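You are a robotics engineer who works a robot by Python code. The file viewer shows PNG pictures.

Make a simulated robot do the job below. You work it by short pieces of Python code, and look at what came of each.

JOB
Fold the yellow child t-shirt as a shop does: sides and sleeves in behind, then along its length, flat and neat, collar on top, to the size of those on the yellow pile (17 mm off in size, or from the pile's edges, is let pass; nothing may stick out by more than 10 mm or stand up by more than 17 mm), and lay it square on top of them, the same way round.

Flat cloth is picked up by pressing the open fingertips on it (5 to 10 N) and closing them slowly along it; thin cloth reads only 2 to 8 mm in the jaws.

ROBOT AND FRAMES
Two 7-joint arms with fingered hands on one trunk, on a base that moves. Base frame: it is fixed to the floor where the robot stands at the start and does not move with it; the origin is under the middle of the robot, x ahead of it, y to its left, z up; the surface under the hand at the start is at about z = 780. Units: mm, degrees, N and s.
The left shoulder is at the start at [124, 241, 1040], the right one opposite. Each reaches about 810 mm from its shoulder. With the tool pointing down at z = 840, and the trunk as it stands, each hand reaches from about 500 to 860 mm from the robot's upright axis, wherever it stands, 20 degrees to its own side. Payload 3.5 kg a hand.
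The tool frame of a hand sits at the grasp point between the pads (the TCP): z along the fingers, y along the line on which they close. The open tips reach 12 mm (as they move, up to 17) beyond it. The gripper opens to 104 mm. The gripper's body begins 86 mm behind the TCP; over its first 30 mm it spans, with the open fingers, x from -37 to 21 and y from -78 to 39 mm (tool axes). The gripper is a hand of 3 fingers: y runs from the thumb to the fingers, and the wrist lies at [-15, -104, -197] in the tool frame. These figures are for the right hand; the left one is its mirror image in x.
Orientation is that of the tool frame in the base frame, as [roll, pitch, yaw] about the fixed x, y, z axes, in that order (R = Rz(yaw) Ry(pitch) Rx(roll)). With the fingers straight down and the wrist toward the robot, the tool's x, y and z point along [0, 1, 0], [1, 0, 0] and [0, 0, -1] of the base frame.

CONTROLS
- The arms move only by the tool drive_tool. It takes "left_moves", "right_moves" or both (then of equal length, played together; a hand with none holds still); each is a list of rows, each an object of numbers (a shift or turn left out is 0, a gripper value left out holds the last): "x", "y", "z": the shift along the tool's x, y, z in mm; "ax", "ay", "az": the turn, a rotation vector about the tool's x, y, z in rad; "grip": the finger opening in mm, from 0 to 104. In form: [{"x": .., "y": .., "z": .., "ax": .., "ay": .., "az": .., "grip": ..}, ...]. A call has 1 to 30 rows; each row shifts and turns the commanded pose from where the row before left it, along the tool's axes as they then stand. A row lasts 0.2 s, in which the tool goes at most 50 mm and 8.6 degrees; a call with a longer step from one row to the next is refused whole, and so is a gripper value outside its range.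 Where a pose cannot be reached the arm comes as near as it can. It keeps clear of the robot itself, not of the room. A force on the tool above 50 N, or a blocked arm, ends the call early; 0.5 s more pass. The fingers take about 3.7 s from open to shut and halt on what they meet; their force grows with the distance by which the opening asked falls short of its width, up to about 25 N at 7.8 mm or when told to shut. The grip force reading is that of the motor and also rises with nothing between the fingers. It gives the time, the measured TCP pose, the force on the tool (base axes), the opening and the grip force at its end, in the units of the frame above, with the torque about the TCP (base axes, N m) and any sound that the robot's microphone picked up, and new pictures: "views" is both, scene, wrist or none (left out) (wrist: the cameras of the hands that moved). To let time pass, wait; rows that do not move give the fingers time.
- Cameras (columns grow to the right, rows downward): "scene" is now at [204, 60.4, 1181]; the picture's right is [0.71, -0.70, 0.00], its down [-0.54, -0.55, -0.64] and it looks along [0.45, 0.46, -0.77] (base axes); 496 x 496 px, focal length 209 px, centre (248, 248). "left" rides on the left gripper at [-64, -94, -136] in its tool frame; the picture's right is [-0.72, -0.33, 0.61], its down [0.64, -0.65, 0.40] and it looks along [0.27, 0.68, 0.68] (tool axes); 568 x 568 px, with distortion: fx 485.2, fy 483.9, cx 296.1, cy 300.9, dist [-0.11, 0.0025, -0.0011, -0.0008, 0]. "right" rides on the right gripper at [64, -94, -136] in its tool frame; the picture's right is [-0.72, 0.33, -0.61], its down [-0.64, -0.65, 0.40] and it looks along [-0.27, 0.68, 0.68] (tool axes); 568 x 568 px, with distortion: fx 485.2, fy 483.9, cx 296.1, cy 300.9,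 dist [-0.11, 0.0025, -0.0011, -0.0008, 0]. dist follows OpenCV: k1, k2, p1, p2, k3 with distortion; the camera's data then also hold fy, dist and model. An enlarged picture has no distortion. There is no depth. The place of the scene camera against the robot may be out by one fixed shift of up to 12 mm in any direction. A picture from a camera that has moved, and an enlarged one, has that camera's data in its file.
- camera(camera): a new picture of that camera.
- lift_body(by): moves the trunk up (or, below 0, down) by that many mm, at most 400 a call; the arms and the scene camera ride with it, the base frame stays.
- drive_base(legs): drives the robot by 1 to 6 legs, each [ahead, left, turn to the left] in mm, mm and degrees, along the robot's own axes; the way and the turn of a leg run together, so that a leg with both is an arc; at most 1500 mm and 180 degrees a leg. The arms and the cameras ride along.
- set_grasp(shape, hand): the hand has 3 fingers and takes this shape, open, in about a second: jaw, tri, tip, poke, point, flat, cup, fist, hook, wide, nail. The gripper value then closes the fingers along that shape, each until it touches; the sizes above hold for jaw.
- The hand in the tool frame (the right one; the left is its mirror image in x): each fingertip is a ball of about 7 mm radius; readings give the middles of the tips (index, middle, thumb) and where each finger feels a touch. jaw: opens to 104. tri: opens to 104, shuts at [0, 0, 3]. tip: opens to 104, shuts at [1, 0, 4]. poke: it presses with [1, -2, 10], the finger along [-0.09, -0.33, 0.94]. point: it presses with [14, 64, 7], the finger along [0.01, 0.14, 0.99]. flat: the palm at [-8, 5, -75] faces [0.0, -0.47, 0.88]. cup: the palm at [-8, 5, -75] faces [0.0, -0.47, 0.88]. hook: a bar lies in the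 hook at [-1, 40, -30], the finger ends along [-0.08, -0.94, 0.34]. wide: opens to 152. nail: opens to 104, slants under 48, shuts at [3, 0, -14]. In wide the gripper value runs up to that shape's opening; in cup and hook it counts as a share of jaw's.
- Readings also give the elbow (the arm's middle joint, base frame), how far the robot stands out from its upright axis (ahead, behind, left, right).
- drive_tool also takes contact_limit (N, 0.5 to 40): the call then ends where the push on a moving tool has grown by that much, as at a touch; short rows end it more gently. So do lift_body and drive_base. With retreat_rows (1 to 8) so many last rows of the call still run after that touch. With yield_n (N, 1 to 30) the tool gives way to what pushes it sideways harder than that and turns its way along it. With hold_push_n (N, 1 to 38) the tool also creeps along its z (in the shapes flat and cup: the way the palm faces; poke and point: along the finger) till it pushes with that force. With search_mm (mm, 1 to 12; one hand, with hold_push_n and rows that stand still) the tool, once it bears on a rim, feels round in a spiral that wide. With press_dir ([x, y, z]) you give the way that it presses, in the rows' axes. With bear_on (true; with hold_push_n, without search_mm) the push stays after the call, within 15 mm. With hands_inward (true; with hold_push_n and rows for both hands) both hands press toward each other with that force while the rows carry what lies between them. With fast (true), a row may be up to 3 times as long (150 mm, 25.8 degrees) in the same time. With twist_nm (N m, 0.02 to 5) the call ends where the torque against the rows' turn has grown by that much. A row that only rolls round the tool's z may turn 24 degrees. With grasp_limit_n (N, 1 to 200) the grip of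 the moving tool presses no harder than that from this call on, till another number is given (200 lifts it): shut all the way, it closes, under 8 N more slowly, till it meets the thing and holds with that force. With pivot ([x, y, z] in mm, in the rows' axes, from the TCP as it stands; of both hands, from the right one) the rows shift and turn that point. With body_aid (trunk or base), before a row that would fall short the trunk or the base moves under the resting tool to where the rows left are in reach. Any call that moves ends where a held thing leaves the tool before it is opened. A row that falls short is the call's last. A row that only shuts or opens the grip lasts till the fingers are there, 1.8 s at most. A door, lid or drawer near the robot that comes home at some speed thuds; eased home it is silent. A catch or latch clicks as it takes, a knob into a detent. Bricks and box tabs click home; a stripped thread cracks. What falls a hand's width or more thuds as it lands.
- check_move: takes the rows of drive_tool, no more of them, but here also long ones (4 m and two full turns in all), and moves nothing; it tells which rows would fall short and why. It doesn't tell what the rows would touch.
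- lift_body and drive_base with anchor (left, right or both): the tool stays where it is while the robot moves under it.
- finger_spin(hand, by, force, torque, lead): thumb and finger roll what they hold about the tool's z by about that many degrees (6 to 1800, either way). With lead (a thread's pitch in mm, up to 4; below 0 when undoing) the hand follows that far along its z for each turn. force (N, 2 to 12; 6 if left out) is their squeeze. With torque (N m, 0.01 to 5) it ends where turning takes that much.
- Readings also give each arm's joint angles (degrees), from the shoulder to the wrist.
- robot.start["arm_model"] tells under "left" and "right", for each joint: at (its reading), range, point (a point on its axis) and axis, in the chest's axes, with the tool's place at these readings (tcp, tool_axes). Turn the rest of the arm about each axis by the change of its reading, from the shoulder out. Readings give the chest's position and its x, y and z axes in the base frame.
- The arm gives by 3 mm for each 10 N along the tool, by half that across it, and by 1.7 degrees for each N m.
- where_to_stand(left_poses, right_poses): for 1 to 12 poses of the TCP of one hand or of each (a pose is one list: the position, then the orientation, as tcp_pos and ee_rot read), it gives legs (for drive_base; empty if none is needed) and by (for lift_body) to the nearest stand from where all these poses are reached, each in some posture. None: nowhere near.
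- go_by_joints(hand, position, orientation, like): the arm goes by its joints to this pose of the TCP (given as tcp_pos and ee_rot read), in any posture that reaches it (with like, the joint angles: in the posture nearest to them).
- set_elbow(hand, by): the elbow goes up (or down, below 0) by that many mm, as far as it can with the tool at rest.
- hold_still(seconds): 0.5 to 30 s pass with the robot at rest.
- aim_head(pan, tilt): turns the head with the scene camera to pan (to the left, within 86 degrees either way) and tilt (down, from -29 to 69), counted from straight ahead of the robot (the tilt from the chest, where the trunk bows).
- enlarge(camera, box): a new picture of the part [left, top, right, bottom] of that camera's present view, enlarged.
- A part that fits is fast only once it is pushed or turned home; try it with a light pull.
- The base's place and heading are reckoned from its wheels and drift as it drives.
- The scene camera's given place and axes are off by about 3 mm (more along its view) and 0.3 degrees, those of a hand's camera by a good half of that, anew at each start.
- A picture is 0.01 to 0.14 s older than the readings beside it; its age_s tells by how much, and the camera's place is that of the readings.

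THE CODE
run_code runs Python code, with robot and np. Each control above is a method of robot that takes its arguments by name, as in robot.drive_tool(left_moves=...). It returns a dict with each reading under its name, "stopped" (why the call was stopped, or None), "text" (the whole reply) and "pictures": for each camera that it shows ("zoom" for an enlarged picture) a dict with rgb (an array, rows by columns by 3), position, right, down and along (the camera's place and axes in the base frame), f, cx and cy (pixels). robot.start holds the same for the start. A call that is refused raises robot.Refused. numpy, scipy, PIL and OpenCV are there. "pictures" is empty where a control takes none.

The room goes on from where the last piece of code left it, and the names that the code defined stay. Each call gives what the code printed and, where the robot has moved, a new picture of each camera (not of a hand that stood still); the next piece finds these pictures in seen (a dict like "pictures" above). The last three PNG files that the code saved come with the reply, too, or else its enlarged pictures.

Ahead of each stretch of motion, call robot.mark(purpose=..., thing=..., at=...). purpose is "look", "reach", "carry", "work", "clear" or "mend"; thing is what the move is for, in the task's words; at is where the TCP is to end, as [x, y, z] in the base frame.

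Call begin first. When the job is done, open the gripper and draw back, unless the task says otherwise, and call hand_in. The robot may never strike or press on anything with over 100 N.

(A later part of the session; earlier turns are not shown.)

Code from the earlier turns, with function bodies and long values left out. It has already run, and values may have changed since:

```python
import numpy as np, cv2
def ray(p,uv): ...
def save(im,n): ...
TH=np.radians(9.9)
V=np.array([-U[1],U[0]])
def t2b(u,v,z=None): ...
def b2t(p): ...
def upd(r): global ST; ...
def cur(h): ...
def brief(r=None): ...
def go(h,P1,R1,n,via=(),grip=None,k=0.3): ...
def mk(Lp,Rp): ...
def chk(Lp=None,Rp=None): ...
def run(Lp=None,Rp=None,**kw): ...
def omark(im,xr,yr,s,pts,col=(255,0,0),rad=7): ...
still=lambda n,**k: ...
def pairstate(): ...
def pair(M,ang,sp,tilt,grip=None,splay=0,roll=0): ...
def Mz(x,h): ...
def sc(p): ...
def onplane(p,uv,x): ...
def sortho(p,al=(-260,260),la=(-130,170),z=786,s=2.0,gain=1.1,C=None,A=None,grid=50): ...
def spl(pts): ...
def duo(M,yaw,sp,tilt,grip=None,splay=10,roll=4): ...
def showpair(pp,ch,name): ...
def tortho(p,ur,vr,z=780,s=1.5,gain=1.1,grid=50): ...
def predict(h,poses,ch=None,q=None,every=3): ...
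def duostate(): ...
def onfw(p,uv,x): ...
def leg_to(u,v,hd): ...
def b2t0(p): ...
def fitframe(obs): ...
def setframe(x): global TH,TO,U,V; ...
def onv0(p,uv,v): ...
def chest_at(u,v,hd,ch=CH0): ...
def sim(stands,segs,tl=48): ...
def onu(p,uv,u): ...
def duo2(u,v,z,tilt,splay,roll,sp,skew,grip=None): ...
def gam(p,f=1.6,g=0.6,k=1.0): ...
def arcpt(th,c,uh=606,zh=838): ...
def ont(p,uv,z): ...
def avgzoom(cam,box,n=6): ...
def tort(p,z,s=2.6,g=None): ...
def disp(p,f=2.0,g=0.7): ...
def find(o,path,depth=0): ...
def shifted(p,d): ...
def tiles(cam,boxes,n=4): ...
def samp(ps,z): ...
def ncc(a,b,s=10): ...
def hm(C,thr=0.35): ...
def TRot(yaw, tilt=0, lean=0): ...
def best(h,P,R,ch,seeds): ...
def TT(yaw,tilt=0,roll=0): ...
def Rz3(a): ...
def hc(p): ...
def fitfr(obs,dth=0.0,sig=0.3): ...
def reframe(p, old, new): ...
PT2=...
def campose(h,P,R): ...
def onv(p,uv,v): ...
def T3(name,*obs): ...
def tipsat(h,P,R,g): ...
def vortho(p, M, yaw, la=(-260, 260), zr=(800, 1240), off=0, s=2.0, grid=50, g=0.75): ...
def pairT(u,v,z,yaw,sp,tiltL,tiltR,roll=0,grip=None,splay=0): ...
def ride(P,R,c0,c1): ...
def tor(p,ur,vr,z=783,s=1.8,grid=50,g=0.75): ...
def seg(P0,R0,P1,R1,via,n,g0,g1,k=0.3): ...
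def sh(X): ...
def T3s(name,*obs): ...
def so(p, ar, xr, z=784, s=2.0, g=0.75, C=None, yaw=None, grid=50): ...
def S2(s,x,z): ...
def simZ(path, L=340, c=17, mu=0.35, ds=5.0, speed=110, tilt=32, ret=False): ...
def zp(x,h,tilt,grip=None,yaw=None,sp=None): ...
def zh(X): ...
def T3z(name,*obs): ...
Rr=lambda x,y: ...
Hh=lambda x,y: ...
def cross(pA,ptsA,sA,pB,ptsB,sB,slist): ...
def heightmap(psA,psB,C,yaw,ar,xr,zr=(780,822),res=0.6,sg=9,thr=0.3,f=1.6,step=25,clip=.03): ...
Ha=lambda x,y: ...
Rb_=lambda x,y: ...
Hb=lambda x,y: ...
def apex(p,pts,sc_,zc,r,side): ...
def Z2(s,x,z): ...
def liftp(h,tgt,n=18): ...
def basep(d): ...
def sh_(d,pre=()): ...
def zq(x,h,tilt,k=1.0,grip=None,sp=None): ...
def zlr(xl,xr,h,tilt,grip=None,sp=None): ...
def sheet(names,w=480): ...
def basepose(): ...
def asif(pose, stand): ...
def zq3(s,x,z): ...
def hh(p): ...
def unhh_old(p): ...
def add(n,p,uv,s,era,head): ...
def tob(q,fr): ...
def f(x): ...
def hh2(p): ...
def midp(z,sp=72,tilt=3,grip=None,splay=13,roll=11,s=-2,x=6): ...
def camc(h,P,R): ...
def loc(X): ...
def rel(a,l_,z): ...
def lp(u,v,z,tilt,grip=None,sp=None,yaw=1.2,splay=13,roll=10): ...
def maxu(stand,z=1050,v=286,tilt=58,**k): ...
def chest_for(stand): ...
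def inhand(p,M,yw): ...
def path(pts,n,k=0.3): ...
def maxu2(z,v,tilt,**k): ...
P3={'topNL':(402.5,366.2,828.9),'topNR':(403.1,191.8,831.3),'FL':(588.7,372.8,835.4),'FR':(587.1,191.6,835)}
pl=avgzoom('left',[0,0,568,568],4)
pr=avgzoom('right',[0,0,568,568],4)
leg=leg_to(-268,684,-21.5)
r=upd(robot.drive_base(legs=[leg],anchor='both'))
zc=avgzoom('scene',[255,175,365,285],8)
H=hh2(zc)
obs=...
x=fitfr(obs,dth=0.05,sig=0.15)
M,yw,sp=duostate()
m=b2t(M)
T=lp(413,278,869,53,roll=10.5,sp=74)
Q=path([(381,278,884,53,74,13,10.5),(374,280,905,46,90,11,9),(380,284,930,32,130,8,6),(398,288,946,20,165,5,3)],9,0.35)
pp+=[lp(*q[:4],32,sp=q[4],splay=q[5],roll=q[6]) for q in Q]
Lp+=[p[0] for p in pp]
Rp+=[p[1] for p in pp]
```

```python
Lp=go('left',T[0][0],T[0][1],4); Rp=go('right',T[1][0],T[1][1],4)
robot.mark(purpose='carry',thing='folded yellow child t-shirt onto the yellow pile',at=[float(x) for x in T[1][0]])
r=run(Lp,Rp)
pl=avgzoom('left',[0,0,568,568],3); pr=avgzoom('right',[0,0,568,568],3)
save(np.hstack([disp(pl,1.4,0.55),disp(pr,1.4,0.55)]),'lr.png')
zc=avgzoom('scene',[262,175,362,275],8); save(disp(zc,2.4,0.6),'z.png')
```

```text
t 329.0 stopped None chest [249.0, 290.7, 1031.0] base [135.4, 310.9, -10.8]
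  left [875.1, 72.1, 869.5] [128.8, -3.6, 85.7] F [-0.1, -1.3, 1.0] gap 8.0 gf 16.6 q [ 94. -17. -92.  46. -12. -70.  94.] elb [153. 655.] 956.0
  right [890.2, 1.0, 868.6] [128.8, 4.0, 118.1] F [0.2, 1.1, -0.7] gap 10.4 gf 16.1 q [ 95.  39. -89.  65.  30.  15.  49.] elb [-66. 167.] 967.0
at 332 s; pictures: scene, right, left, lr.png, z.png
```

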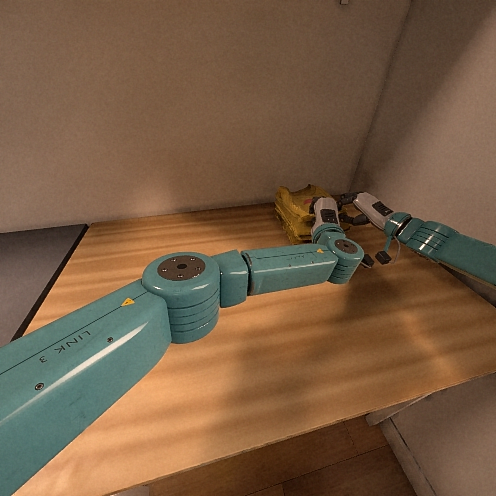

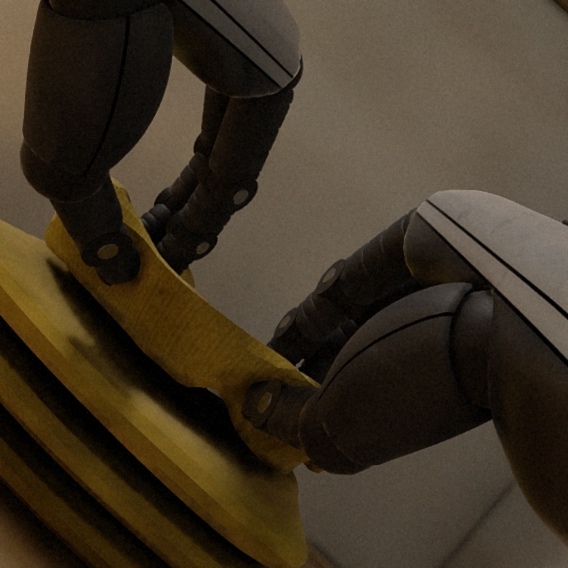

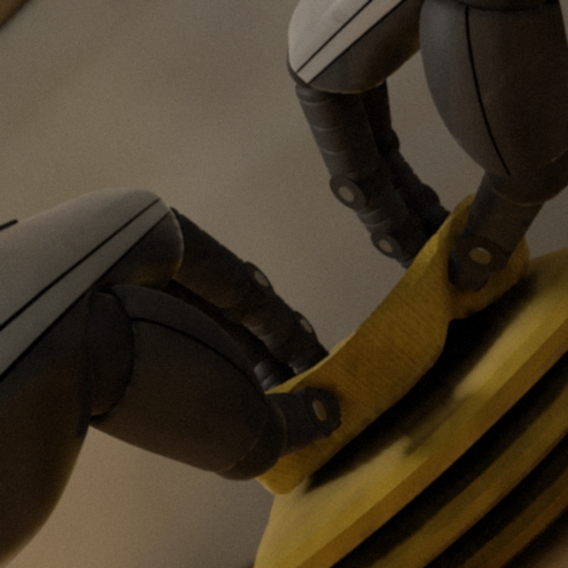

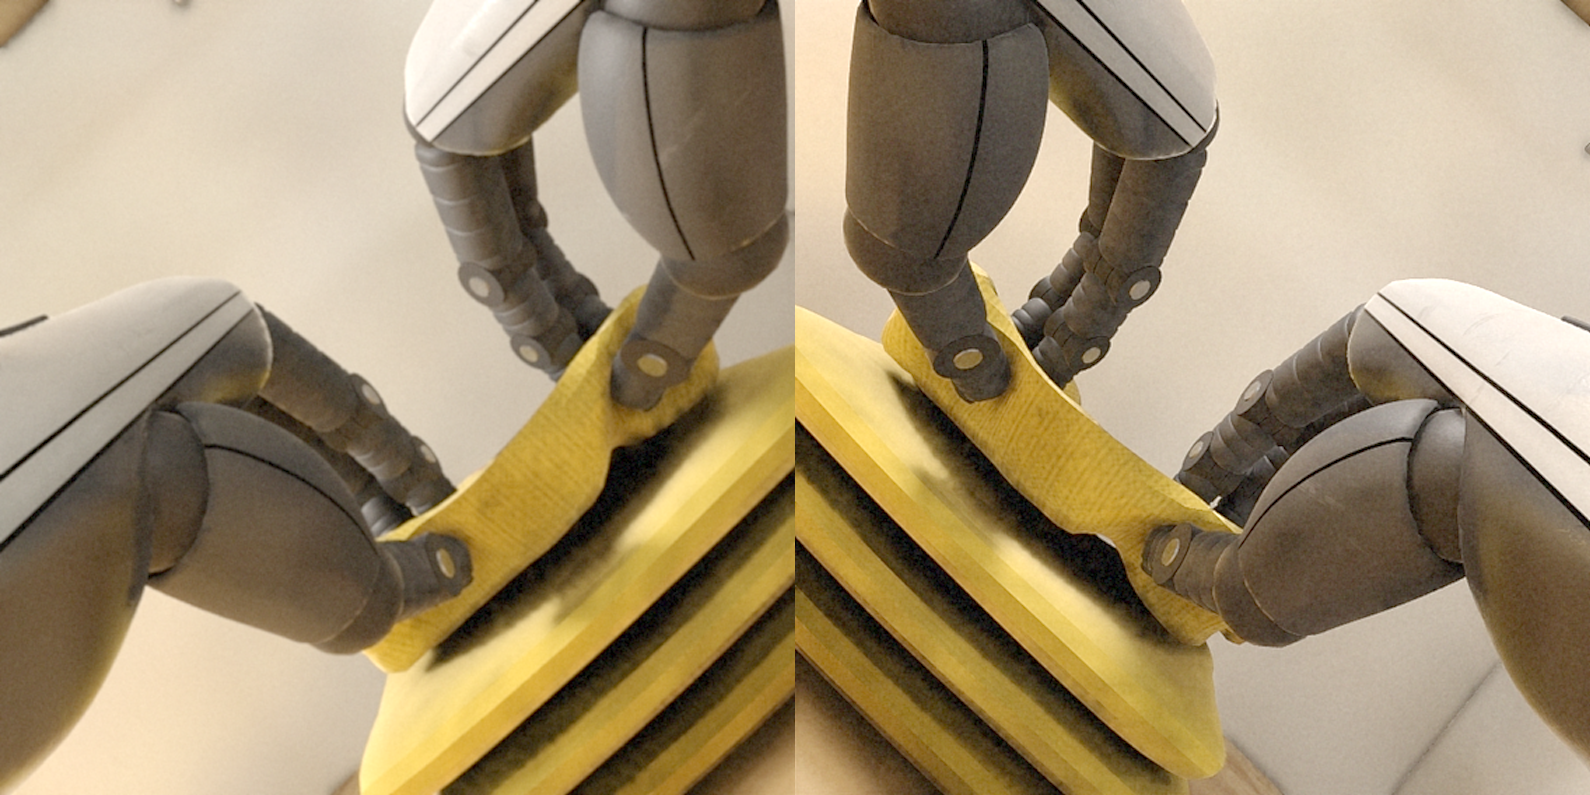

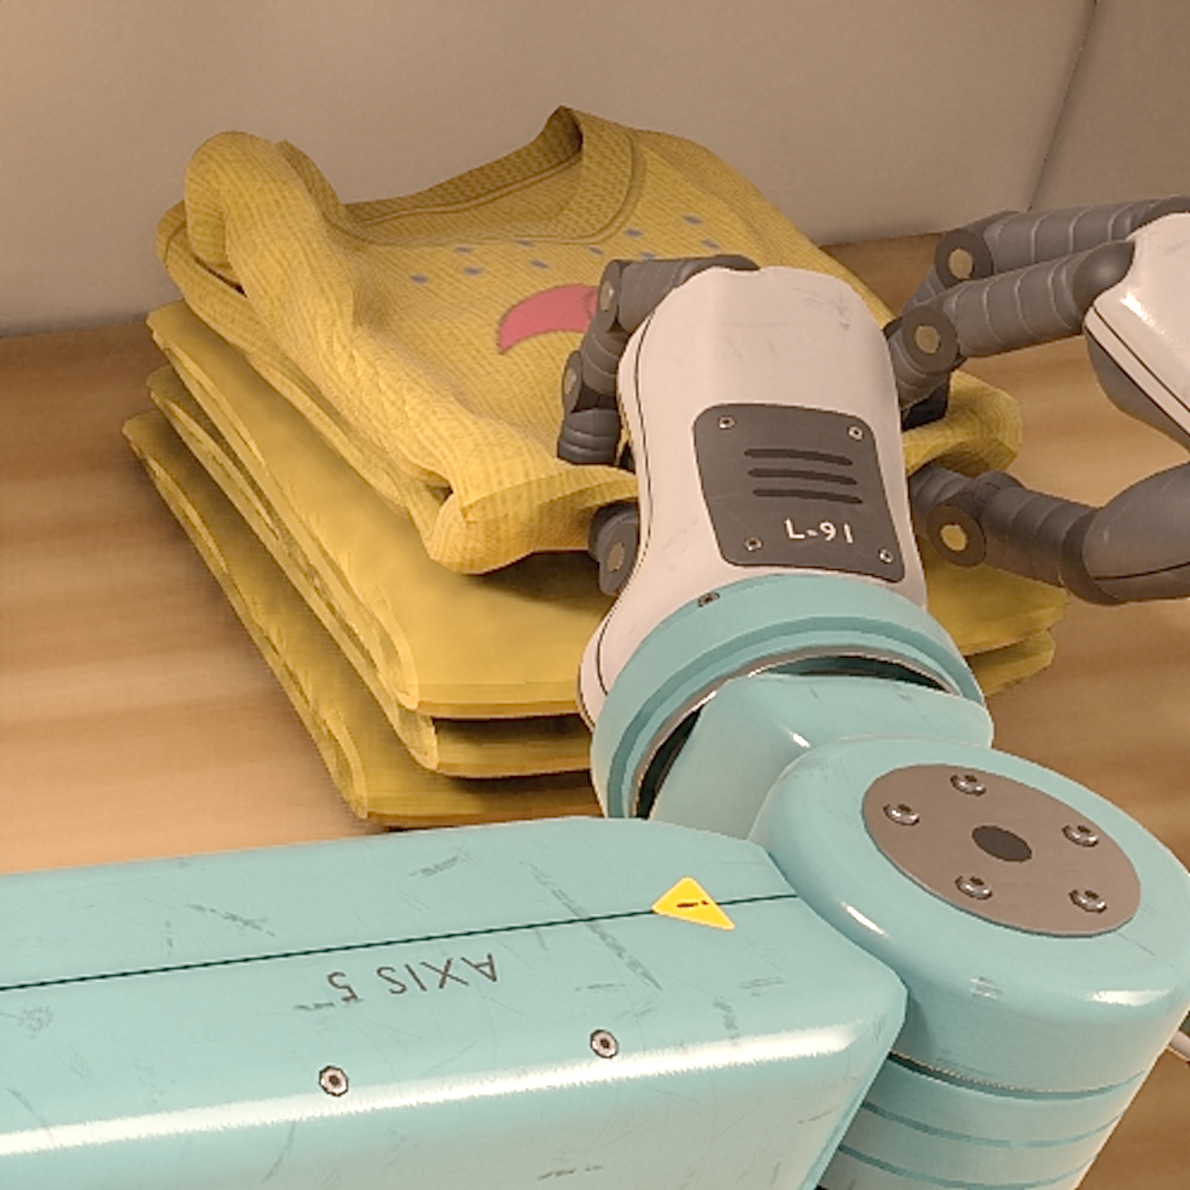

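```python
pp=[lp(413,278,z,53,g,roll=10.5,sp=74) for z,g in((869,14),(870,18),(872,22),(874,26),(876,30),(876,32))]
pp+=[lp(u,278,z,t,32,roll=10.5,sp=74) for u,z,t in((409,876,53),(402,877,52),(394,880,50),(388,886,47))]
Q=path([(388,278,886,47,74,13,10.5),(386,281,905,41,88,11,9),(392,286,930,30,130,8,6),(404,290,946,20,165,5,3)],9,0.35)
pp+=[lp(*q[:4],32,sp=q[4],splay=q[5],roll=q[6]) for q in Q]
Lp=[p[0] for p in pp]; Rp=[p[1] for p in pp]
chk(Lp,Rp); predict('right',Rp,every=2)
robot.mark(purpose='clear',thing='folded yellow child t-shirt on the pile',at=[float(x) for x in Rp[-1][0]])
r=run(Lp,Rp)
pl=avgzoom('left',[0,0,568,568],4); pr=avgzoom('right',[0,0,568,568],4)
save(np.hstack([disp(pl,1.4,0.6),disp(pr,1.4,0.6)]),'lr.png')
zc=avgzoom('scene',[262,175,362,275],8); save(disp(zc,2.4,0.6),'z.png')
```

```text
left_moves max step 14.3 mm 4.6 deg
right_moves max step 11.8 mm 4.6 deg
every row is in reach
left fingertips at the last pose, as now bent (base frame): [[867.0, 124.0, 946.0], [866.0, 139.0, 947.0], [850.0, 128.0, 943.0]]
right fingertips at the last pose, as now bent (base frame): [[899.0, -27.0, 947.0], [903.0, -42.0, 947.0], [883.0, -34.0, 944.0]]
  right 1 [ 95.  39. -89.  65.  30.  15.  49.] err 0 elb [-66. 167.] 968
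  right 3 [ 95.  39. -89.  66.  30.  15.  49.] err 0 elb [-66. 166.] 971
  right 5 [ 96.  39. -89.  66.  30.  15.  49.] err 0 elb [-66. 166.] 972
  right 7 [ 96.  42. -90.  70.  30.  13.  50.] err 0 elb [-77. 159.] 976
  right 9 [ 105.   44. -100.   75.   31.   10.   57.] err 0 elb [-84. 150.] 1009
  right 11 [ 111.   44. -106.   76.   32.    8.   61.] err 0 elb [-84. 150.] 1029
  right 13 [ 126.   40. -125.   75.   35.    7.   73.] err 0 elb [-73. 163.] 1085
  right 15 [ 138.   28. -145.   69.   29.   13.   98.] err 0 elb [-50. 202.] 1141
  right 17 [ 137.   23. -145.   58.   -5.   21.  137.] err 0 elb [-30. 223.] 1144
  right 18 [ 137.   22. -145.   55.   -8.   24.  141.] err 0 elb [-26. 227.] 1143
t 339.6 stopped None chest [249.4, 290.4, 1030.2] base [135.4, 310.9, -10.8]
  left [854.1, 127.1, 945.9] [160.0, 0.7, 96.0] F [-0.4, 0.0, -0.1] gap 31.4 gf 0.0 q [114. -12. -84.  50.  36. -84.  78.] elb [178. 673.] 1059.0
  right [887.8, -35.2, 946.4] [160.2, -1.2, 107.5] F [0.3, -0.4, -0.4] gap 32.2 gf 0.0 q [ 138.   22. -146.   55.   -6.   24.  139.] elb [-26. 228.] 1144.0
at 340 s; pictures: scene, right, left, lr.png, z.png
```

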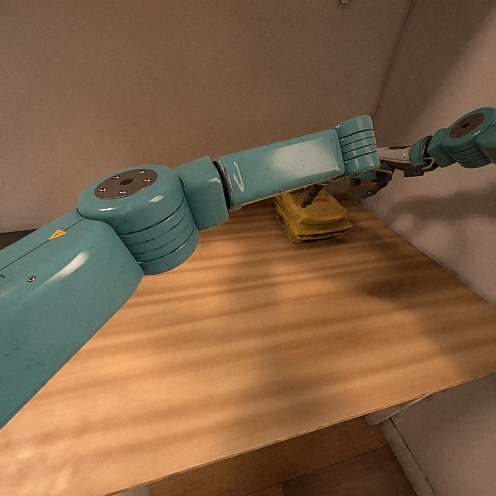

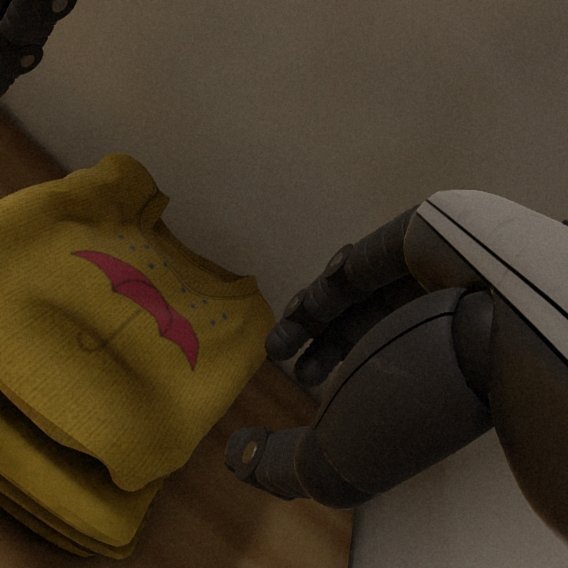

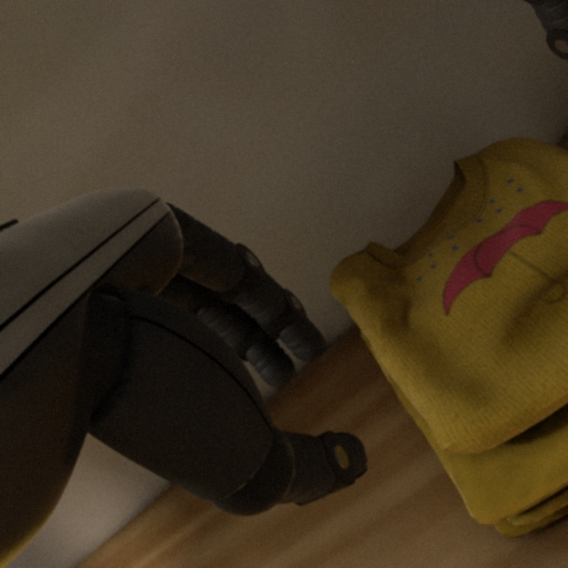

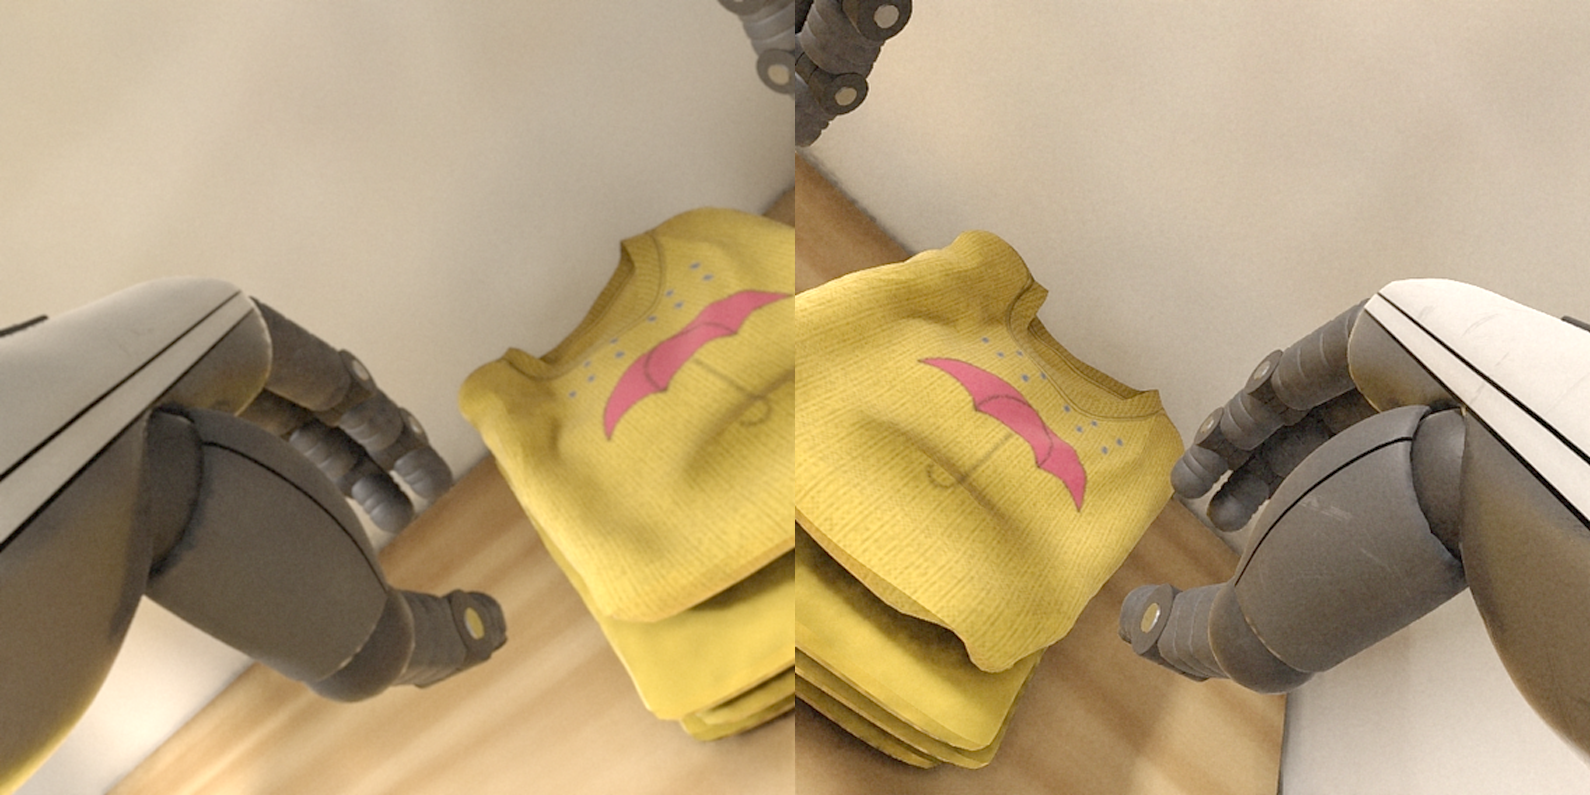

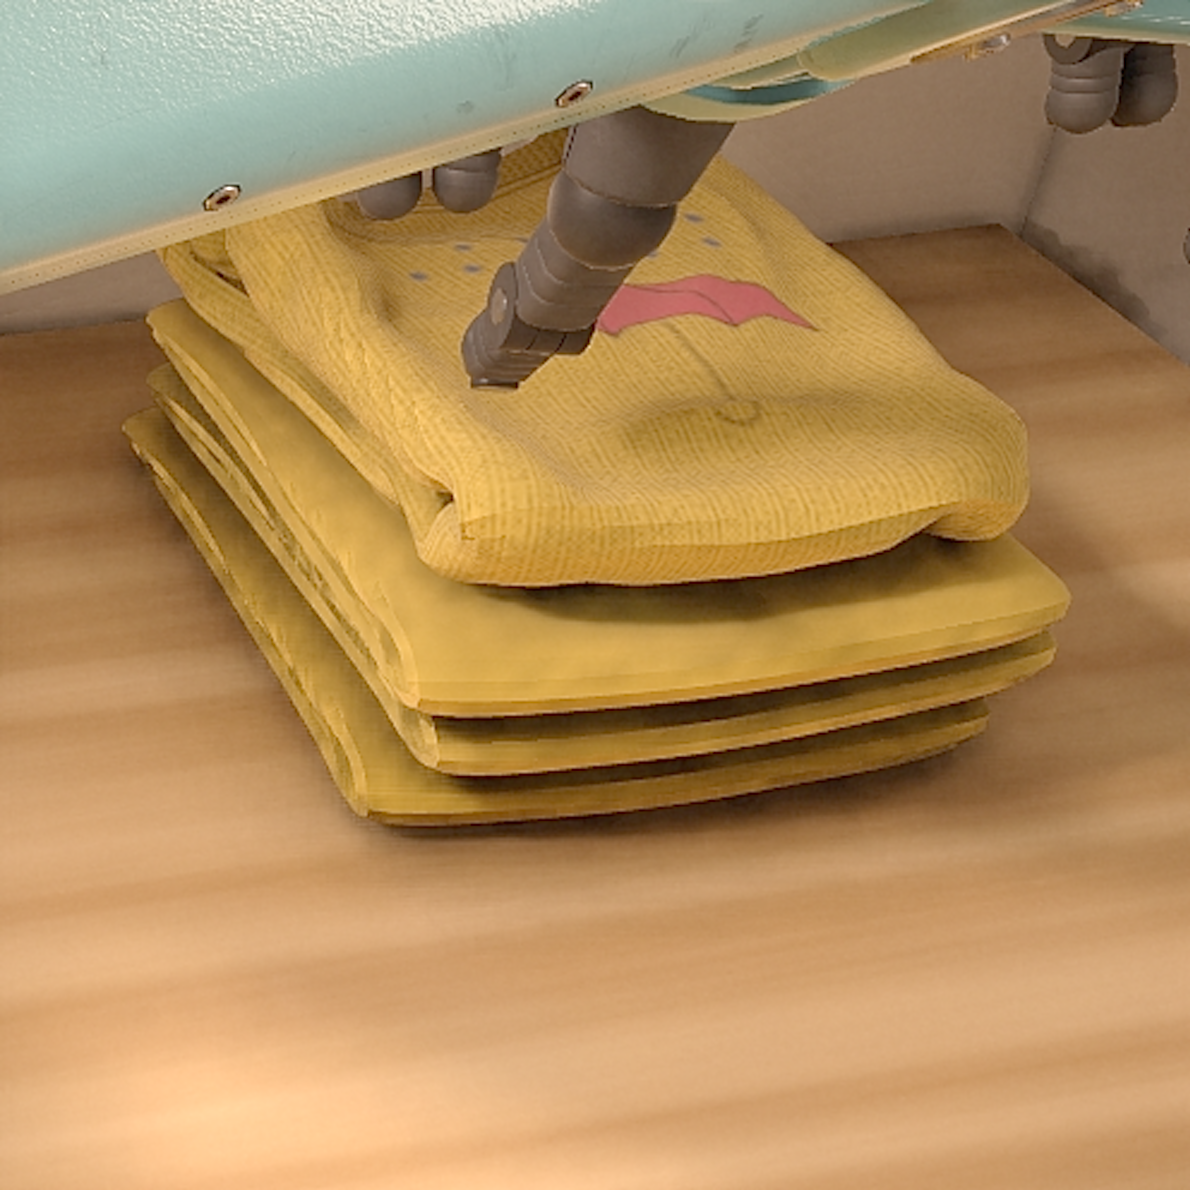

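```python
AL=avgzoom('left',[300,110,568,560],10); AR=avgzoom('right',[0,130,300,568],10)
AL1=avgzoom('left',[318,120,568,370],10); AL2=avgzoom('left',[318,300,568,550],10); AR1=avgzoom('right',[0,130,290,420],10); AR2=avgzoom('right',[0,278,290,568],10)
im,Zm,qm=heightmap([AL1,AL2],[AR1,AR2],(505,281),0,(-125,125),(-135,135),zr=(825,910),res=0.6,sg=7,f=2.2,step=22,thr=0.25)
save(im,'h.png')
save(np.hstack([disp(AL1,1.4,0.6),disp(AR1,1.4,0.6)]),'a.png'); save(np.hstack([disp(AL2,1.4,0.6),disp(AR2,1.4,0.6)]),'b.png')
print(b2t(AL1['position']),AL1['position'][2],b2t(AR1['position']),AR1['position'][2])
```

```text
[262.4 320.8] 1041.6 [263.9 251.5] 1043.9
at 340 s; pictures: h.png, a.png, b.png
```

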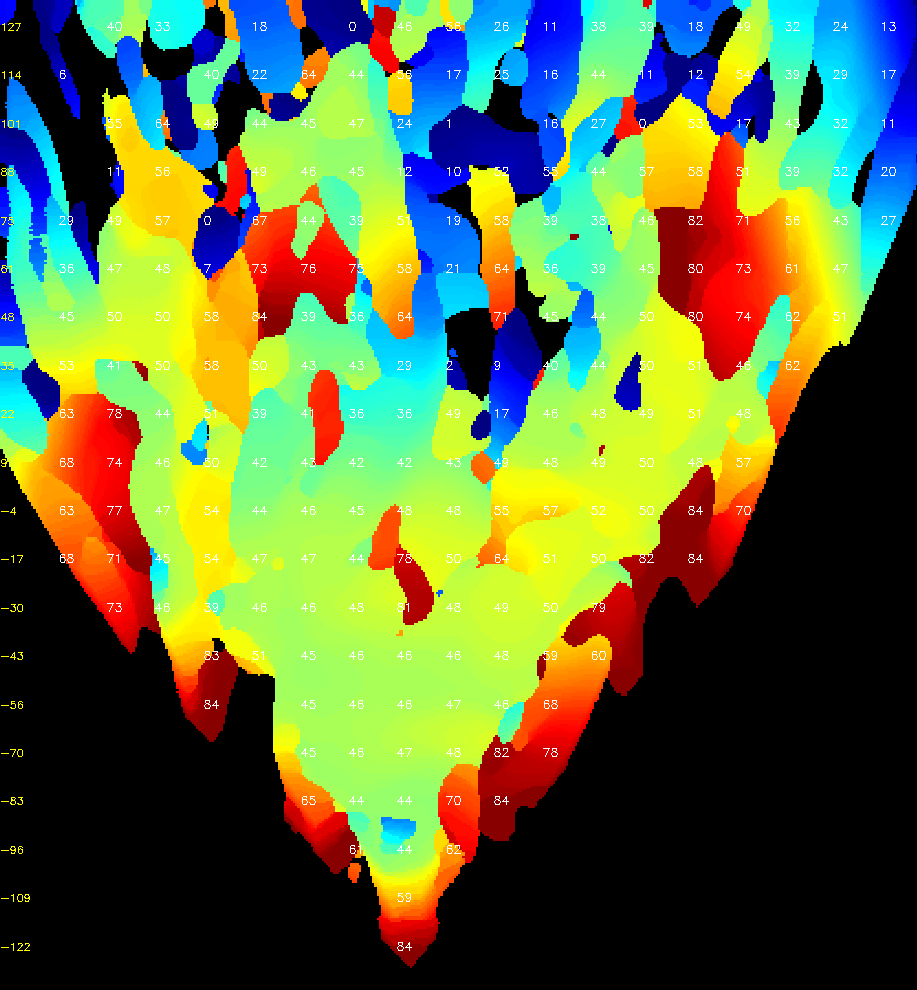

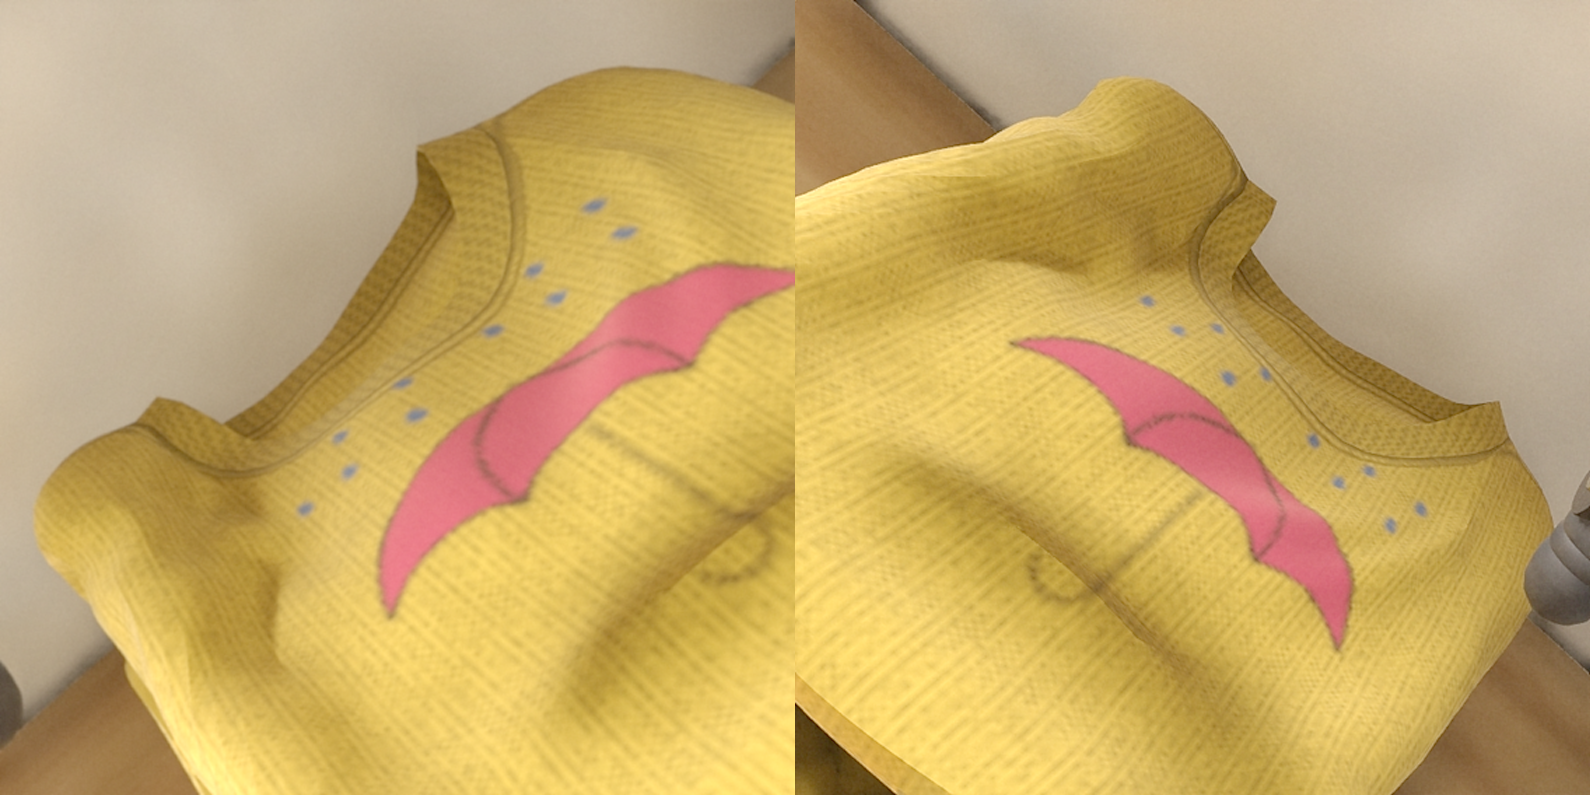

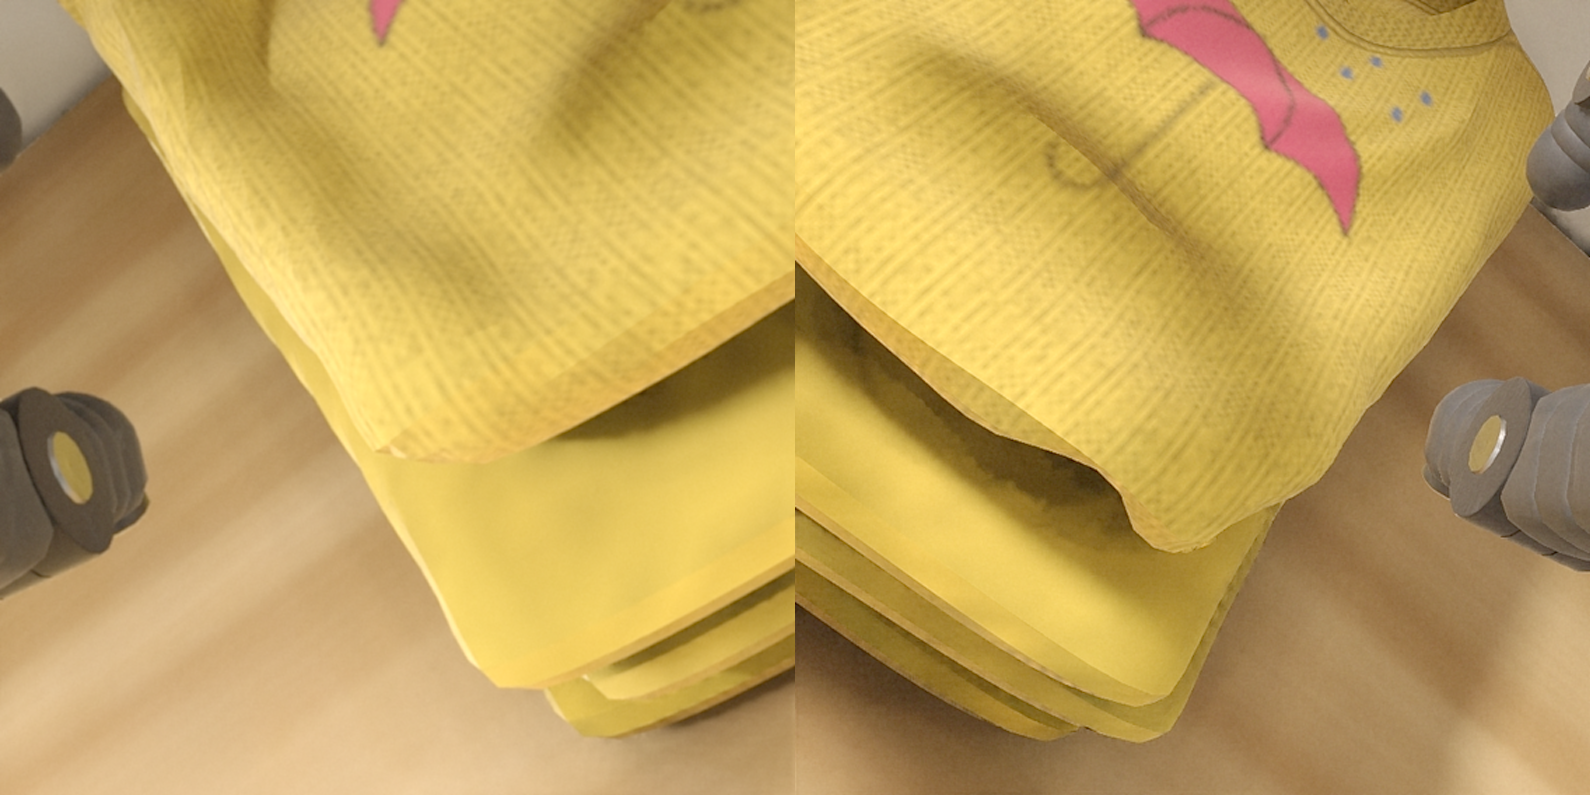

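```python
H=hh2(zc); Hb=hh2(seen['scene'])
def RR(uv): return (AR1,(uv[0]-795,uv[1]),1.4)
for n,a,b in[('collar L',(159,397),(1277,200)),('collar R',(418,146),(1500,402)),('drop L1',(305,509),(1147,300)),('drop L2',(349,471),(1179,331)),('drop L3',(415,414),(1228,378)),('drop C',(493,330),(1314,440)),('drop R1',(594,205),(1421,509)),('drop R2',(623,232),(1390,525)),('umb L',(390,618),(1013,343)),('rib L',(526,499),(1130,443)),('rib R',(692,367),(1256,558)),('hook',(748,517),(1098,588)),('seam L',(135,424),(1247,178)),('seam R',(478,125),(1508,440))]:
    T3(n,(AL1,a,1.4),RR(b))
T3('umb R',RR((1338,650)),(H,(819,330),2.4)); T3('hook',RR((1098,588)),(H,(724,398),2.4),(AL1,(748,517),1.4))
T3('near L corner',(AL2,(380,450),1.4),(H,(463,530),2.4)); T3('near R corner',(AR2,(1185-795,553),1.4),(H,(1015,520),2.4))
T3('pile NL',(AL2,(497,686),1.4),(H,(419,703),2.4)); T3('pile NR',(AR2,(1165-795,697),1.4),(H,(1071,600),2.4))
T3('shoulder top',(AL1,(60,462),1.4),RR((1125,77)))
for z in(860,875,890):
    print(z,'L sil',[ont(AL1,np.array(uv)/1.4,z)[:2].round().tolist() for uv in((35,520),(90,605),(140,685),(200,793))],[ont(AL2,np.array(uv)/1.4,z)[:2].round().tolist() for uv in((230,250),(320,360))])
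    print(z,'R sil',[ont(AR2,np.array((uv[0]-795,uv[1]))/1.4,z)[:2].round().tolist() for uv in((1554,125),(1530,205),(1460,295),(1390,385),(1320,480))])
```

```text
collar L [616.4 320.7] 872.5 [0.8 0.8]
collar R [620.4 230.2] 872.9 [0.9 0.9]
drop L1 [536.5 314.2] 867.0 [0.7 0.7]
drop L2 [530.1 302.4] 870.9 [0.8 0.8]
drop L3 [523.8 285.7] 874.6 [0.8 0.8]
drop C [535.4 261.4] 870.2 [0.6 0.6]
drop R1 [540.1 229.9] 873.7 [0.6 0.6]
drop R2 [523.6 233.7] 874.6 [0.7 0.7]
umb L [482.4 317.4] 872.2 [0.3 0.3]
rib L [479.7 286.4] 875.0 [0.2 0.2]
rib R [479.8 251.6] 873.8 [0.1 0.1]
hook [444.2 268.6] 873.0 [0.1 0.1]
seam L [609.6 329.9] 874.5 [1. 1.]
seam R [599.2 221.8] 876.0 [1. 1.]
umb R [481.5 225.4] 869.2 [0.4 0.4]
hook [448.9 268.9] 870.3 [1.3 3.  1.9]
near L corner [410.9 358.1] 871.2 [0.3 0.3]
near R corner [404.4 213.8] 857.0 [0.2 0.2]
pile NL [395.5 369.7] 834.7 [0.4 0.4]
pile NR [394.1 199. ] 838.5 [0.2 0.2]
shoulder top [520.7 342.7] 918.9 [3.8 3.8]
860 L sil [[640.0, 370.0], [582.0, 369.0], [539.0, 368.0], [496.0, 368.0]] [[481.0, 365.0], [444.0, 361.0]]
860 R sil [[602.0, 190.0], [557.0, 186.0], [504.0, 192.0], [464.0, 197.0], [432.0, 200.0]]
875 L sil [[609.0, 366.0], [556.0, 365.0], [516.0, 364.0], [476.0, 364.0]] [[463.0, 362.0], [429.0, 358.0]]
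875 R sil [[574.0, 195.0], [533.0, 191.0], [485.0, 197.0], [448.0, 201.0], [418.0, 204.0]]
890 L sil [[578.0, 362.0], [529.0, 361.0], [494.0, 360.0], [457.0, 360.0]] [[445.0, 358.0], [414.0, 355.0]]
890 R sil [[546.0, 200.0], [509.0, 196.0], [465.0, 202.0], [432.0, 206.0], [405.0, 208.0]]
at 340 s; pictures: none, as the robot has not moved
```

```python
def atv(p,uv,v):
    o,d=ray(p,uv); t=(v-b2t(o)[1])/(d[:2]@V); X=o+t*d; return np.r_[b2t(X),X[2]]
for uv in[(1125,77),(1175,90),(1075,113),(985,142),(900,162),(797,197)]:
    print('R cam',uv,[atv(AR1,np.array((uv[0]-795,uv[1]))/1.4,v).round().tolist() for v in(342,350,358)])
for uv in[(620,67),(540,95),(720,80),(793,103)]:
    print('L cam',uv,[atv(AL1,np.array(uv)/1.4,v).round().tolist() for v in(200,208,216)])
for uv in[(720,160),(830,247),(950,365),(1025,430)]:
    print('head R sil',uv,[atv(H,np.array(uv)/2.4,v).round().tolist() for v in(200,208,216)])
for uv in[(160,255),(190,305),(300,385),(400,510),(425,560)]:
    print('head hem half L',uv,[ont(H,np.array(uv)/2.4,z).round().tolist() for z in(845,853,860)])
for uv in[(520,586),(700,581),(880,552),(985,540)]:
    print('head near low',uv,[ont(H,np.array(uv)/2.4,z).round().tolist() for z in(846,853,860)])
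```

```text
R cam (1125, 77) [[519.0, 342.0, 916.0], [541.0, 350.0, 904.0], [564.0, 358.0, 893.0]]
R cam (1175, 90) [[550.0, 342.0, 907.0], [575.0, 350.0, 895.0], [601.0, 358.0, 882.0]]
R cam (1075, 113) [[507.0, 342.0, 907.0], [529.0, 350.0, 895.0], [550.0, 358.0, 883.0]]
R cam (985, 142) [[479.0, 342.0, 905.0], [498.0, 350.0, 893.0], [517.0, 358.0, 881.0]]
R cam (900, 162) [[456.0, 342.0, 906.0], [473.0, 350.0, 893.0], [490.0, 358.0, 881.0]]
R cam (797, 197) [[434.0, 342.0, 903.0], [449.0, 350.0, 891.0], [464.0, 358.0, 879.0]]
L cam (620, 67) [[570.0, 200.0, 878.0], [549.0, 208.0, 889.0], [529.0, 216.0, 900.0]]
L cam (540, 95) [[619.0, 200.0, 862.0], [595.0, 208.0, 874.0], [572.0, 216.0, 886.0]]
L cam (720, 80) [[534.0, 200.0, 880.0], [516.0, 208.0, 891.0], [498.0, 216.0, 902.0]]
L cam (793, 103) [[515.0, 200.0, 878.0], [498.0, 208.0, 889.0], [481.0, 216.0, 899.0]]
head R sil (720, 160) [[582.0, 200.0, 870.0], [570.0, 208.0, 876.0], [558.0, 216.0, 882.0]]
head R sil (830, 247) [[521.0, 200.0, 872.0], [510.0, 208.0, 878.0], [499.0, 216.0, 884.0]]
head R sil (950, 365) [[460.0, 200.0, 868.0], [451.0, 208.0, 874.0], [441.0, 216.0, 880.0]]
head R sil (1025, 430) [[427.0, 200.0, 867.0], [418.0, 208.0, 874.0], [409.0, 216.0, 880.0]]
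head hem half L (160, 255) [[608.0, 362.0, 845.0], [593.0, 367.0, 853.0], [580.0, 373.0, 860.0]]
head hem half L (190, 305) [[576.0, 363.0, 845.0], [562.0, 369.0, 853.0], [549.0, 374.0, 860.0]]
head hem half L (300, 385) [[526.0, 350.0, 845.0], [512.0, 356.0, 853.0], [501.0, 361.0, 860.0]]
head hem half L (400, 510) [[460.0, 348.0, 845.0], [448.0, 355.0, 853.0], [438.0, 360.0, 860.0]]
head hem half L (425, 560) [[437.0, 352.0, 845.0], [426.0, 358.0, 853.0], [416.0, 363.0, 860.0]]
head near low (520, 586) [[420.0, 335.0, 846.0], [410.0, 340.0, 853.0], [401.0, 346.0, 860.0]]
head near low (700, 581) [[412.0, 291.0, 846.0], [403.0, 298.0, 853.0], [394.0, 304.0, 860.0]]
head near low (880, 552) [[414.0, 241.0, 846.0], [405.0, 249.0, 853.0], [395.0, 257.0, 860.0]]
head near low (985, 540) [[413.0, 213.0, 846.0], [404.0, 221.0, 853.0], [394.0, 230.0, 860.0]]
at 340 s; pictures: none, as the robot has not moved
```

```python
robot.mark(purpose='reach',thing='side folds of the yellow child t-shirt, to press them flat',at=[float(x) for x in t2b(500,212,890)])
r=upd(robot.set_grasp(shape='flat',hand='left')); r=upd(robot.set_grasp(shape='flat',hand='right')); brief(r)
n_=np.array([0,-0.47,0.88]); n_/=np.linalg.norm(n_); f_=np.array([0,n_[2],-n_[1]]); PALM=np.array([-8,5,-75.])
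for h in('left','right'):
    T=np.array(r[h+'_fingertips']); print(h,T.tolist(),[(t[0],round((t-PALM)@f_,1),round((t-PALM)@n_,1)) for t in T])
print(r['text'][:1500])
zz_=avgzoom('scene',[260,110,440,290],3); save(disp(zz_,2.0,0.6),'z.png')
```

```text
t 341.4 stopped None chest [249.2, 290.5, 1030.3] base [135.4, 310.9, -10.8]
  left [854.2, 127.3, 945.9] [160.0, 0.7, 96.1] F [-0.2, 0.0, -0.1] gap 0.0 gf 0.0 q [114. -12. -84.  50.  36. -84.  78.] elb [178. 673.] 1059.0
  right [887.7, -35.2, 946.6] [160.1, -1.2, 107.5] F [0.6, -0.5, -0.1] gap 96.0 gf 0.1 q [ 138.   22. -146.   55.   -6.   24.  139.] elb [-26. 227.] 1145.0
left [[-11.7, 96.9, -23.6], [10.7, 105.5, -19.5], [-42.2, 56.2, -47.0]] [(np.float64(-11.7), np.float64(105.3), np.float64(2.0)), (np.float64(10.7), np.float64(114.8), np.float64(1.6)), (np.float64(-42.2), np.float64(58.4), np.float64(0.6))]
right [[11.4, 93.1, -21.8], [-10.6, 102.7, -15.8], [45.9, 53.4, -46.7]] [(np.float64(11.4), np.float64(102.8), np.float64(5.4)), (np.float64(-10.6), np.float64(114.1), np.float64(6.2)), (np.float64(45.9), np.float64(56.0), np.float64(2.2))]
clock: 341.4
left_tcp_pos: [854.2, 127.3, 945.9]
left_ee_rot: [160.0, 0.7, 96.1]
left_contact_force: [-0.2, 0.0, -0.1]
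left_ft_torque: [0.03, -0.03, -0.04]
left_finger_gap: 0.0
left_grip_force: 0.0
left_shape: flat
left_fingertips: [[-11.7, 96.9, -23.6], [10.7, 105.5, -19.5], [-42.2, 56.2, -47.0]]
left_joint angles: [114.3, -11.5, -84.3, 50.2, 36.2, -84.5, 78.4]
left_elbow: [579.0, 382.0, 1059.0]
right_tcp_pos: [887.7, -35.2, 946.6]
right_ee_rot: [160.1, -1.2, 107.5]
right_contact_force: [0.6, -0.5, -0.1]
right_ft_torque: [0.04, 0.07, 0.14]
right_finger_gap: 96.0
right_grip_force: 0.1
right_shape: flat
right_fingertips: [[11.4, 93.1, -21.8], [-10.6, 102.7, -15.8], [45.9, 53.4, -46.7]]
right_joint angles: [137.6, 21.7, -146.0, 55.4, -5.6, 23.8, 139.2]
right_elbow: [460.0, -94.0, 1145.0]
trunk travel left (down, up): [-125.0, 629.0]
robot x, y, heading: [135.4, 310.9, -10.8]
stands out: [900.0, 240.0, 300.0, 410.0]
chest position: [249.2, 290.5, 1030.3]
chest axes: [[0.9339, -0.1797, -0.309], [0.189, 0.982, 0.0], [0.3034, -0.0584, 0.9511]]
head pan, tilt: [8.0, 40.1]
stops so far: 1
at 341 s; pictures: scene, right, left, z.png
```

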